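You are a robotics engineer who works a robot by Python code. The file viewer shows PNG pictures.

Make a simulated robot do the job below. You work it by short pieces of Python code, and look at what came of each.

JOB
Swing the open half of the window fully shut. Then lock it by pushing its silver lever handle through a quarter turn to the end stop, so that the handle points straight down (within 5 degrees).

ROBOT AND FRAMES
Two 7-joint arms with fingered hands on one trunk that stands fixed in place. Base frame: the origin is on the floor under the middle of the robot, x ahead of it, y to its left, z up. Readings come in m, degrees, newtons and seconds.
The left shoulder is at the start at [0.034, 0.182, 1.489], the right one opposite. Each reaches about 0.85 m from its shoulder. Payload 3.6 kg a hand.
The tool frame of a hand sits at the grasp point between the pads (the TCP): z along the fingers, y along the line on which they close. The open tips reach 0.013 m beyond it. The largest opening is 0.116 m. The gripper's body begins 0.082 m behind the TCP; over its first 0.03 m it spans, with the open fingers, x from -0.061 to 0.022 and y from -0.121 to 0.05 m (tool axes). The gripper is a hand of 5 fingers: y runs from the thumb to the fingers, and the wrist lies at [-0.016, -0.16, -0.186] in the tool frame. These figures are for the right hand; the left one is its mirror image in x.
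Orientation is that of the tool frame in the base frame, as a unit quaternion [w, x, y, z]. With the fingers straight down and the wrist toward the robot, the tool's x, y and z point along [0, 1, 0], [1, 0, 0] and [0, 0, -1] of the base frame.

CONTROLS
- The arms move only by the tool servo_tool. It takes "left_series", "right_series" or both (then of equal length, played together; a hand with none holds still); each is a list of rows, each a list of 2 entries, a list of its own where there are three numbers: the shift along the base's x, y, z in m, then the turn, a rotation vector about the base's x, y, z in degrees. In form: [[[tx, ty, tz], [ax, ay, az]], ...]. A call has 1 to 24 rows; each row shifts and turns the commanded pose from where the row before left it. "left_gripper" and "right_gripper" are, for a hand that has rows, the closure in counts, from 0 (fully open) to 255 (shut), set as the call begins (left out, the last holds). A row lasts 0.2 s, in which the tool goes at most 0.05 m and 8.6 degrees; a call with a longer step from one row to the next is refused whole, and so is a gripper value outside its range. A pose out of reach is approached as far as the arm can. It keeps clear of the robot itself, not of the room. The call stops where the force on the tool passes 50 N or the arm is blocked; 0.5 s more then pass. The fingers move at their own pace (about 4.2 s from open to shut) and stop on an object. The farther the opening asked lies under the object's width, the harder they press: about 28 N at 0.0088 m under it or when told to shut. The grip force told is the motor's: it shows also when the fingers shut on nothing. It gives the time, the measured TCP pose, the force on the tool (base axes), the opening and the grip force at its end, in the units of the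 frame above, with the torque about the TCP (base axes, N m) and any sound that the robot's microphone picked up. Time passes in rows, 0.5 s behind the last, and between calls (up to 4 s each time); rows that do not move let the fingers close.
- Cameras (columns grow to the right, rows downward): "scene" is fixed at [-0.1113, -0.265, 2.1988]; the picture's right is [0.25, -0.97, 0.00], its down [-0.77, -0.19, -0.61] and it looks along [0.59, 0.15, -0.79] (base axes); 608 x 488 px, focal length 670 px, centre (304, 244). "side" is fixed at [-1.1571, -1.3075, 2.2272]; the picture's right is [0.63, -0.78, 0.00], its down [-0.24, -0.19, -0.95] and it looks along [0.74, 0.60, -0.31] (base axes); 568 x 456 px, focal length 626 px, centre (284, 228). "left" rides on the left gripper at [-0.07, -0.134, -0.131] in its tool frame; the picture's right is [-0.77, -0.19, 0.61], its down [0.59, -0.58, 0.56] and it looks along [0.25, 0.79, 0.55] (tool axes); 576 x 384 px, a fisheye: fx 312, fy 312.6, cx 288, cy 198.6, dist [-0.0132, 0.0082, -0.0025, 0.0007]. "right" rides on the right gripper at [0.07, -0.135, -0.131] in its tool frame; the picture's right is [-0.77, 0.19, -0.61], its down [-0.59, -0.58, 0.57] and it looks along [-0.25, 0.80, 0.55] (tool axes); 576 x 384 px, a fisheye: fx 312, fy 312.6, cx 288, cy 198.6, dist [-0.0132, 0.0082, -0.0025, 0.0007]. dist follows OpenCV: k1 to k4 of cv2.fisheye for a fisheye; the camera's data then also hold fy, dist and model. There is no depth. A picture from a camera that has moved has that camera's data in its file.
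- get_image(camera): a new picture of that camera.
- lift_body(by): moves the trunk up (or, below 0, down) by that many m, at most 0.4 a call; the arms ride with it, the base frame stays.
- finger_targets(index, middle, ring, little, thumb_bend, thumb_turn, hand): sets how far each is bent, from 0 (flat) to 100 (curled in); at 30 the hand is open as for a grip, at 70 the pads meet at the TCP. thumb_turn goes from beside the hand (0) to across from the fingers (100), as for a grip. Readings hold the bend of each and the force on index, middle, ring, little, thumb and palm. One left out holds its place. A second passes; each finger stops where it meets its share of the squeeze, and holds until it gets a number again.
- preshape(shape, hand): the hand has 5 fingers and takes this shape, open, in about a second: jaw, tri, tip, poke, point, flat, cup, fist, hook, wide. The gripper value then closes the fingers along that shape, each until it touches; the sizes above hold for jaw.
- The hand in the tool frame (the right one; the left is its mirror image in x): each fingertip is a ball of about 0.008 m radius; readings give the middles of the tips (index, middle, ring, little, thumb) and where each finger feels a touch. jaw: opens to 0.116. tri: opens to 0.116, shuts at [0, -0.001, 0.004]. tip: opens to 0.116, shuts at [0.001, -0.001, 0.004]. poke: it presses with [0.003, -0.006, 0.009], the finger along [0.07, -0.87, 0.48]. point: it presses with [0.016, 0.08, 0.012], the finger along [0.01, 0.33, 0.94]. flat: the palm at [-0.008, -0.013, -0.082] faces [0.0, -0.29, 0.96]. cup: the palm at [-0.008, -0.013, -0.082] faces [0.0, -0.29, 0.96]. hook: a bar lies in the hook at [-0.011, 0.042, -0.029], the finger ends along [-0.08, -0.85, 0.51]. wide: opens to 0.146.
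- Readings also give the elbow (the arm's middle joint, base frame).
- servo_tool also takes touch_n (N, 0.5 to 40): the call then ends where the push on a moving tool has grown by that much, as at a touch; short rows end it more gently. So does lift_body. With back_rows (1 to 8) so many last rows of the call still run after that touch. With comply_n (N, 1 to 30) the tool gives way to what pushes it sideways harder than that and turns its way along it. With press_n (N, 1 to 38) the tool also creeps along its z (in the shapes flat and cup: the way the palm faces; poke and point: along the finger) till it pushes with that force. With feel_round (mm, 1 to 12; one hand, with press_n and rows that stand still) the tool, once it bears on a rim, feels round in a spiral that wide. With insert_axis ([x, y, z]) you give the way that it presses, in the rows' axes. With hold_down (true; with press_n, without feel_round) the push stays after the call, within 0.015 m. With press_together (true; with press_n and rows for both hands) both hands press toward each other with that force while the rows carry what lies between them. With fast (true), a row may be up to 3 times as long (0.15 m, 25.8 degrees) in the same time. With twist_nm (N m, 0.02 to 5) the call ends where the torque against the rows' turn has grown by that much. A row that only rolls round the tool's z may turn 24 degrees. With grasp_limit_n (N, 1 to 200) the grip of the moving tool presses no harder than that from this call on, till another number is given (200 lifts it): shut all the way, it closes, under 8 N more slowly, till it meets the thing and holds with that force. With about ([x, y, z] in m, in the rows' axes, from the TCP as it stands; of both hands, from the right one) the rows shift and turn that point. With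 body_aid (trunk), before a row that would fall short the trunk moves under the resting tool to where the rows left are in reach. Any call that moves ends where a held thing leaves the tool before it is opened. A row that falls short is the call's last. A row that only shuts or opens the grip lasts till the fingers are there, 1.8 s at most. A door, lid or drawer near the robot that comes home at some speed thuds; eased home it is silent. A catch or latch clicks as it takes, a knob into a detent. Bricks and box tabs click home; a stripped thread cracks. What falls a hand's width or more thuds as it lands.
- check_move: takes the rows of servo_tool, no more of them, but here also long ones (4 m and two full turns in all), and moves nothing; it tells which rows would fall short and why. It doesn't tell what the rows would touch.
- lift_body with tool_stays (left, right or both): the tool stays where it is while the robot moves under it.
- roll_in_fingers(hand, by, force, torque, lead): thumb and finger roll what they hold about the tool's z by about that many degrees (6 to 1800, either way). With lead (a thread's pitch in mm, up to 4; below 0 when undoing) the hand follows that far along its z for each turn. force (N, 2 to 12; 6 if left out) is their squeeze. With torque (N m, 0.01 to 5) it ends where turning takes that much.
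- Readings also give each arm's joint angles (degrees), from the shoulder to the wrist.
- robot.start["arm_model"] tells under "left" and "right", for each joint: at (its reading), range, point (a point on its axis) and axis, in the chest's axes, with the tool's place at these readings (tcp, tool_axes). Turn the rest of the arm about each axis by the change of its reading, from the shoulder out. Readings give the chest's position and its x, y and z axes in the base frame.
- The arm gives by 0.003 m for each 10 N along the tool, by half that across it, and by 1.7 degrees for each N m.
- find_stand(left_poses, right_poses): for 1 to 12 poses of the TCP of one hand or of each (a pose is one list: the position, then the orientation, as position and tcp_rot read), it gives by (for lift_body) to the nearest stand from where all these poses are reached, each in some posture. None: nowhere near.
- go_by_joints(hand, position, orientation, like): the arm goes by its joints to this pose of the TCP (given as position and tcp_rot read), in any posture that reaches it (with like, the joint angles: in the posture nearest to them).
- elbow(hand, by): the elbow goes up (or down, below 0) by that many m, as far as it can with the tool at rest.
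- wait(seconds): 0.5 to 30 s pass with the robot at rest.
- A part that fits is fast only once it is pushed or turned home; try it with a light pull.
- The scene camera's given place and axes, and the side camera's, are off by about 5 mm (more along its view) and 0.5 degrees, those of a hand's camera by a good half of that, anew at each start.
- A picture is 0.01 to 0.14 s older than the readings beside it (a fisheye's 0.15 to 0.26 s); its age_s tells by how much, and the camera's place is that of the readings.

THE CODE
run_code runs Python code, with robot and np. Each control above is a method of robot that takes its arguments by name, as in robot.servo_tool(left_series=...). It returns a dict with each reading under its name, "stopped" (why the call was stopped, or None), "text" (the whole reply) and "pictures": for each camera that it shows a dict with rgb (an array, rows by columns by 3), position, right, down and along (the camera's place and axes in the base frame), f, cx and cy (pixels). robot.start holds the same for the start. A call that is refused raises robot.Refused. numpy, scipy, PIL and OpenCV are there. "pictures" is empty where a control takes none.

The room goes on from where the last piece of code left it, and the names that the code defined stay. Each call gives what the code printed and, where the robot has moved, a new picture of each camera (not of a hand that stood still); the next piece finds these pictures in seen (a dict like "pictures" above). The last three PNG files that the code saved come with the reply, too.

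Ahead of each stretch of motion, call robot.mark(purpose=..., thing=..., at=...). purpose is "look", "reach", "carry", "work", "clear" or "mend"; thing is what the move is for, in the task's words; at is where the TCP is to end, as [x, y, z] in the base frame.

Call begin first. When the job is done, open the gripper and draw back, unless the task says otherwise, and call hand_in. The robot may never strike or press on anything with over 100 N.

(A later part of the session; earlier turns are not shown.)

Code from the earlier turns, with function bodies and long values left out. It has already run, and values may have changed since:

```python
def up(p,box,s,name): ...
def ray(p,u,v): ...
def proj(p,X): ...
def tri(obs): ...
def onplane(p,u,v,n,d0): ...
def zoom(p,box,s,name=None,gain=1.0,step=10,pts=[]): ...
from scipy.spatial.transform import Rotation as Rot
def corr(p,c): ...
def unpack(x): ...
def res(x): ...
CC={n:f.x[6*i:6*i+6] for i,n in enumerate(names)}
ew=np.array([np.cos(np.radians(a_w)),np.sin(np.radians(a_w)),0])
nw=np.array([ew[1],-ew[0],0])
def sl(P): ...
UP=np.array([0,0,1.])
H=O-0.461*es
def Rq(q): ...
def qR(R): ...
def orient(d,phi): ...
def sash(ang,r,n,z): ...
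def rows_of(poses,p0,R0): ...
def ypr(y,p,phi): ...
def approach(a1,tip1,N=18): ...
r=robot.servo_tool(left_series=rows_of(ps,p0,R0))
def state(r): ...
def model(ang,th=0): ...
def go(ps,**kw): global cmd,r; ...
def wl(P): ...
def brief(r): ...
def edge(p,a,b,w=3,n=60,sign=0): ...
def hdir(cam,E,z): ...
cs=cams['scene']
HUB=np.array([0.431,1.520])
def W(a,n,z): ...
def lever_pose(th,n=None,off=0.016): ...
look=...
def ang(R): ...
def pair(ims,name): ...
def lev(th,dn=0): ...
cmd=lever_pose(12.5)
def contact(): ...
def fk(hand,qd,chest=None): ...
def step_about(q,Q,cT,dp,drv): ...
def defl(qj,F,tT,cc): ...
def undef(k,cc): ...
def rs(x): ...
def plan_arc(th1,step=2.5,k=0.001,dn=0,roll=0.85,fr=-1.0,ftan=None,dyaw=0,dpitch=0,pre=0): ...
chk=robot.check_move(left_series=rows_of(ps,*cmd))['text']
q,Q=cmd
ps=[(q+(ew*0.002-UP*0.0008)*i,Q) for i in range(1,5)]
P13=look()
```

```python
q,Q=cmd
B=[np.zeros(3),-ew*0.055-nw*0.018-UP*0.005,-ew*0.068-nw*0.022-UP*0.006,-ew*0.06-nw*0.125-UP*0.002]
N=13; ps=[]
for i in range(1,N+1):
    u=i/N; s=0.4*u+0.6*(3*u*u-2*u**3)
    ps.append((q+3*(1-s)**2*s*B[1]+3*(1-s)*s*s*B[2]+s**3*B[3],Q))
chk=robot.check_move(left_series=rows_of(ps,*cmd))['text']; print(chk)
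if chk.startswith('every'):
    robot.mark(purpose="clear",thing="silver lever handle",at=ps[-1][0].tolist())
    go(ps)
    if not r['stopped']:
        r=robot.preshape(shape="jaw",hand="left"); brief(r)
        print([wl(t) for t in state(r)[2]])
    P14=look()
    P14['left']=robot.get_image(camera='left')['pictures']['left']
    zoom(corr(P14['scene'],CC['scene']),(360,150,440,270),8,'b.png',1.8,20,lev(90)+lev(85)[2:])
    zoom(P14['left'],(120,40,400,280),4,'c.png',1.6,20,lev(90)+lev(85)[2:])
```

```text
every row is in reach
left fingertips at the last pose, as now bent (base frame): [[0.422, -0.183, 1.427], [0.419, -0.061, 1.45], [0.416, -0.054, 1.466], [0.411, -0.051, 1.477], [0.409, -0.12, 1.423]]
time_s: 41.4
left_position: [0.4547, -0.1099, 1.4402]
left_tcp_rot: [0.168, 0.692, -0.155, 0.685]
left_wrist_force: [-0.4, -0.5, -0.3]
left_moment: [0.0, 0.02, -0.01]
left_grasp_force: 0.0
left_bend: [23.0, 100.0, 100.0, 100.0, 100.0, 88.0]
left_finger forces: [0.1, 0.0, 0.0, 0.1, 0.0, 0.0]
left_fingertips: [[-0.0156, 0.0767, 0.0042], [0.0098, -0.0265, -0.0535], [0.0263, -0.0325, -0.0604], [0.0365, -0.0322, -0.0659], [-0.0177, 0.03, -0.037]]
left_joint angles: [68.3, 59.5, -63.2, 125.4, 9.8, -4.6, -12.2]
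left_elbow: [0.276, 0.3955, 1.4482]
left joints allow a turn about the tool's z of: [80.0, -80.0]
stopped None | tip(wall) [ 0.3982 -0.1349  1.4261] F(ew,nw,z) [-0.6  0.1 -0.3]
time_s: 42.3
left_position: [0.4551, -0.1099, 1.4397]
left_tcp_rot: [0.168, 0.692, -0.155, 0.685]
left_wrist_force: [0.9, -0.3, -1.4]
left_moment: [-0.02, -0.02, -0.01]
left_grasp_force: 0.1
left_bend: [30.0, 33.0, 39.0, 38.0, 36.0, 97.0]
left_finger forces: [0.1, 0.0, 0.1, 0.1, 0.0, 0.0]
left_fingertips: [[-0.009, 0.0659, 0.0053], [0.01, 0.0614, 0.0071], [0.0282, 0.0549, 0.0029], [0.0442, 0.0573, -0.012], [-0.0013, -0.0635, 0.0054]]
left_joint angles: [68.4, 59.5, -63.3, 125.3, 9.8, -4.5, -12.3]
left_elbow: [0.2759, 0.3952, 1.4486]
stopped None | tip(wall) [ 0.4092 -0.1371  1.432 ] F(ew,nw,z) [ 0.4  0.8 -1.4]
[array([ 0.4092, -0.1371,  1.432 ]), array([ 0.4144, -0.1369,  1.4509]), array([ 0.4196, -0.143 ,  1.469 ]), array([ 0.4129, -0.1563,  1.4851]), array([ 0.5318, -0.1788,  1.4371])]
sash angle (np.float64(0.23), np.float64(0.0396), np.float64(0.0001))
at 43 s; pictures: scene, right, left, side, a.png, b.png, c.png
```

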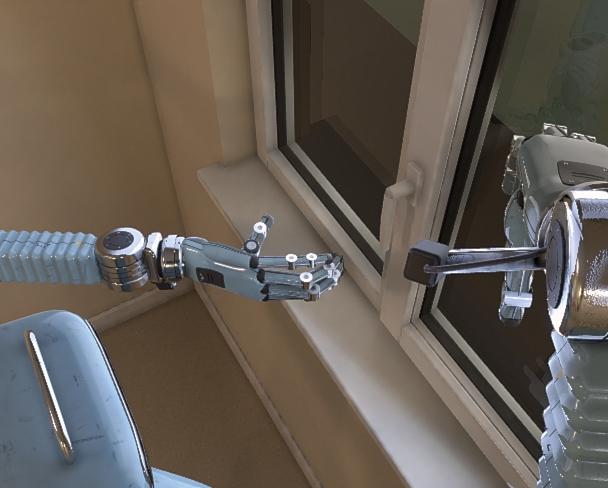

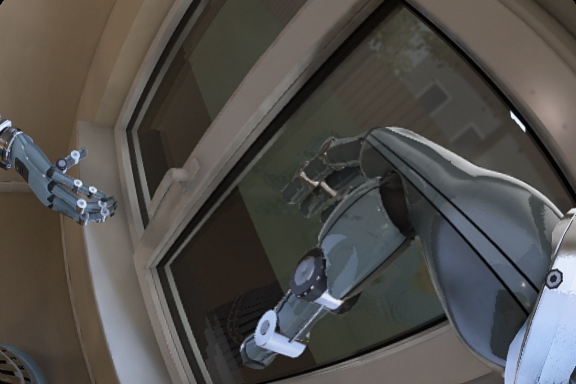

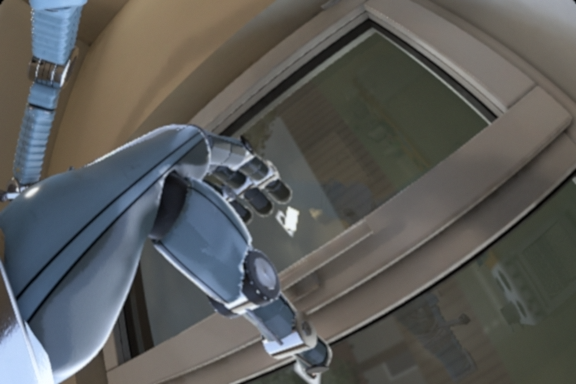

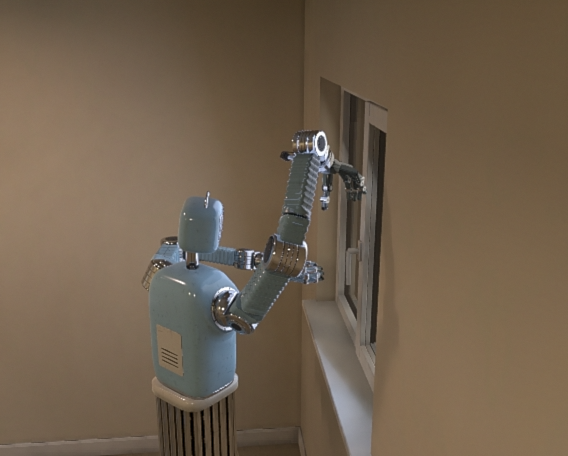

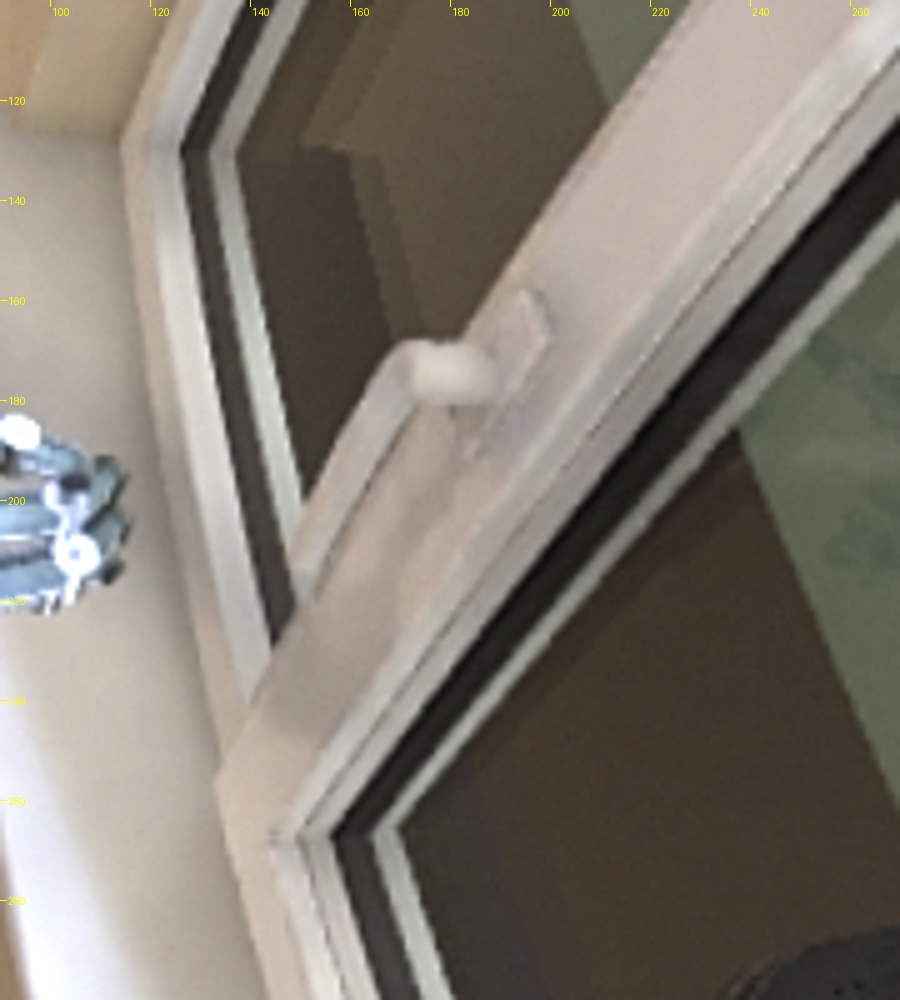

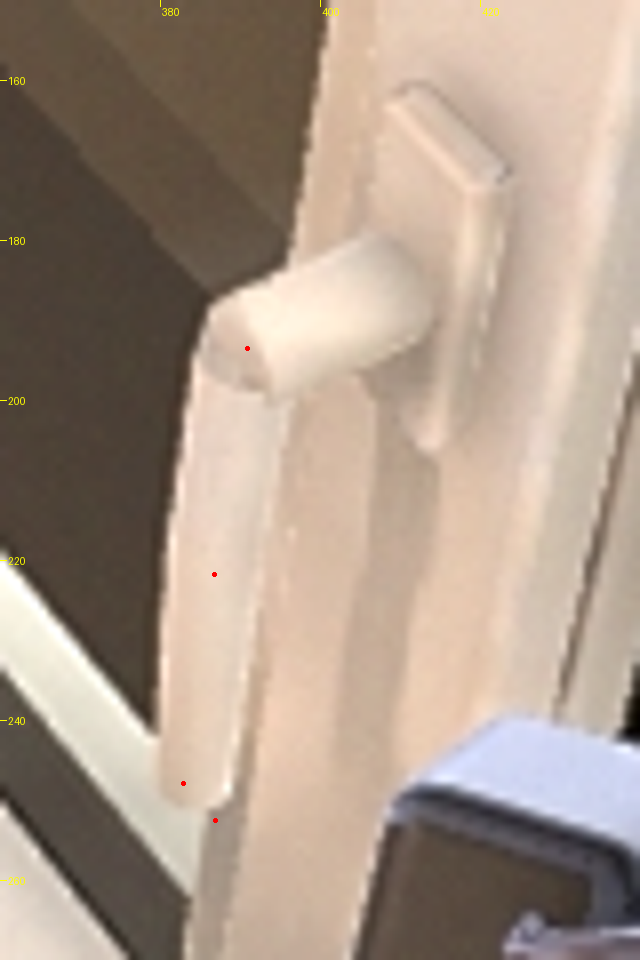

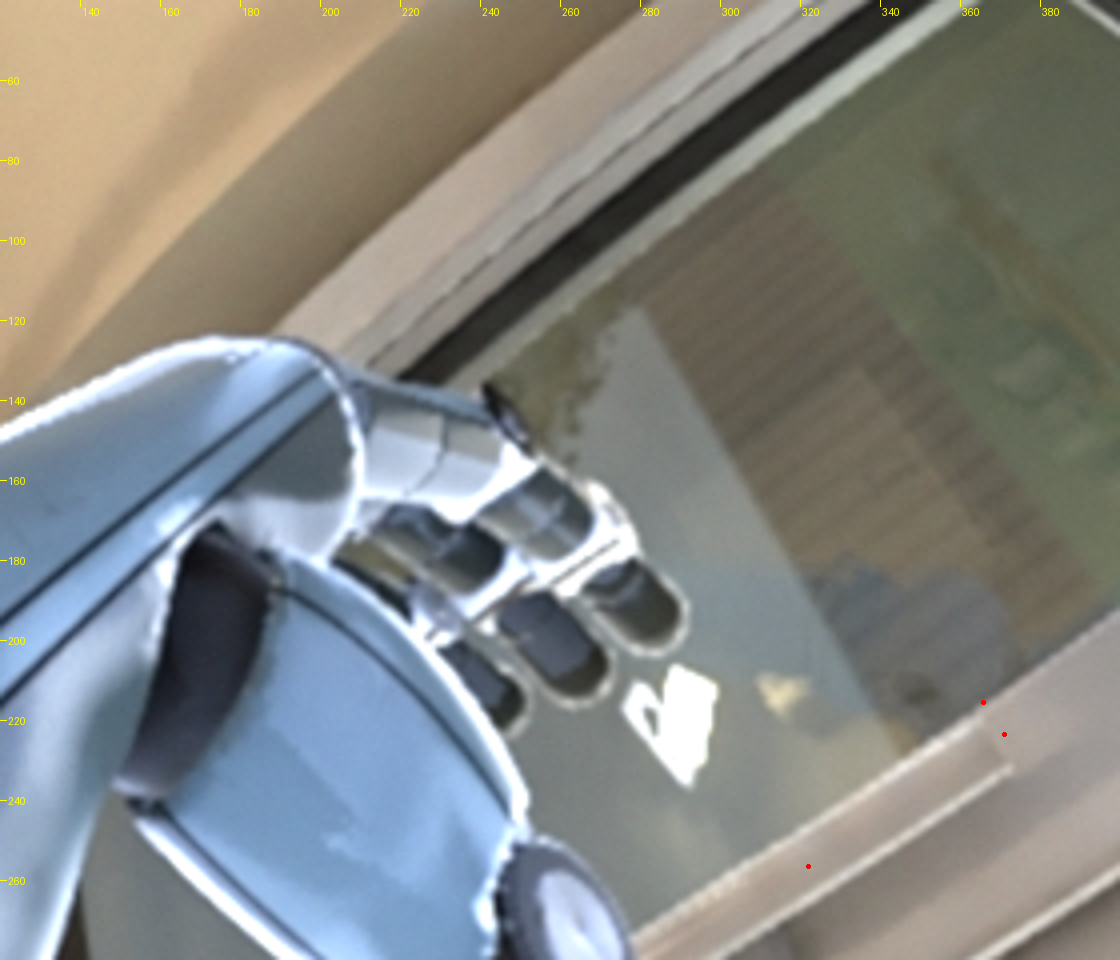

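```python
G={k:robot.get_image(camera=k) for k in('scene','right','left','side')}
P15={k:G[k]['pictures'][k] for k in G}
print([G[k].get('time_s') for k in G])
print('sash',hdir(cs,edge(P15['scene'],(424,323),(533,455)),1.178))
c5={k:(corr(P15[k],CC[k]) if k!='left' else P15[k]) for k in P15}
Qt,e=tri([(c5['scene'],384,247),(c5['left'],369,226),(c5['right'],149,211)]); w=wl(Qt); print(w,e,'off vertical',np.degrees(np.arctan2(w[0]-HUB[0],HUB[1]-w[2])))
def vdir(E,n):
    Q=np.array([wl(onplane(c5['left'],u,v,nw,H@nw+n)) for u,v in E]); return np.degrees(np.arctan(np.polyfit(Q[:,2],Q[:,0],1)[0]))
print('lever edge',vdir(edge(P15['left'],(300,279),(370,234),sign=-1),-0.042),'stile edge',vdir(edge(P15['left'],(375,211),(440,164),w=4,sign=1),0))
zoom(P15['left'],(240,160,440,340),5,'a.png',1.7,20)
```

```text
[None, None, None, None]
sash (np.float64(0.23), np.float64(0.0396), np.float64(0.0001))
[ 0.4308 -0.0425  1.4009] [[-1.1, 0.2], [0.0, -1.4], [0.9, -0.4]] off vertical -0.096214484729978
lever edge -0.34989763898832044 stile edge -0.5335683652972065
at 43 s; pictures: a.png
```

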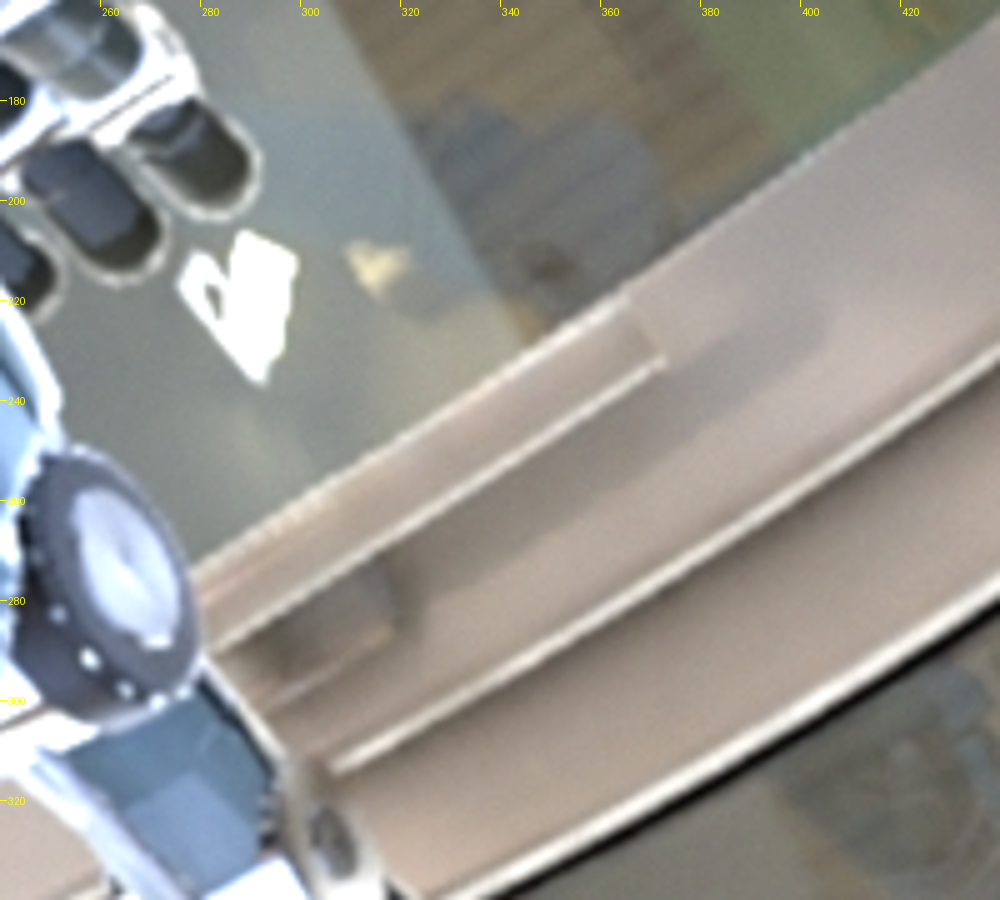

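Request:
hand_in()

```text
Handed in.
```

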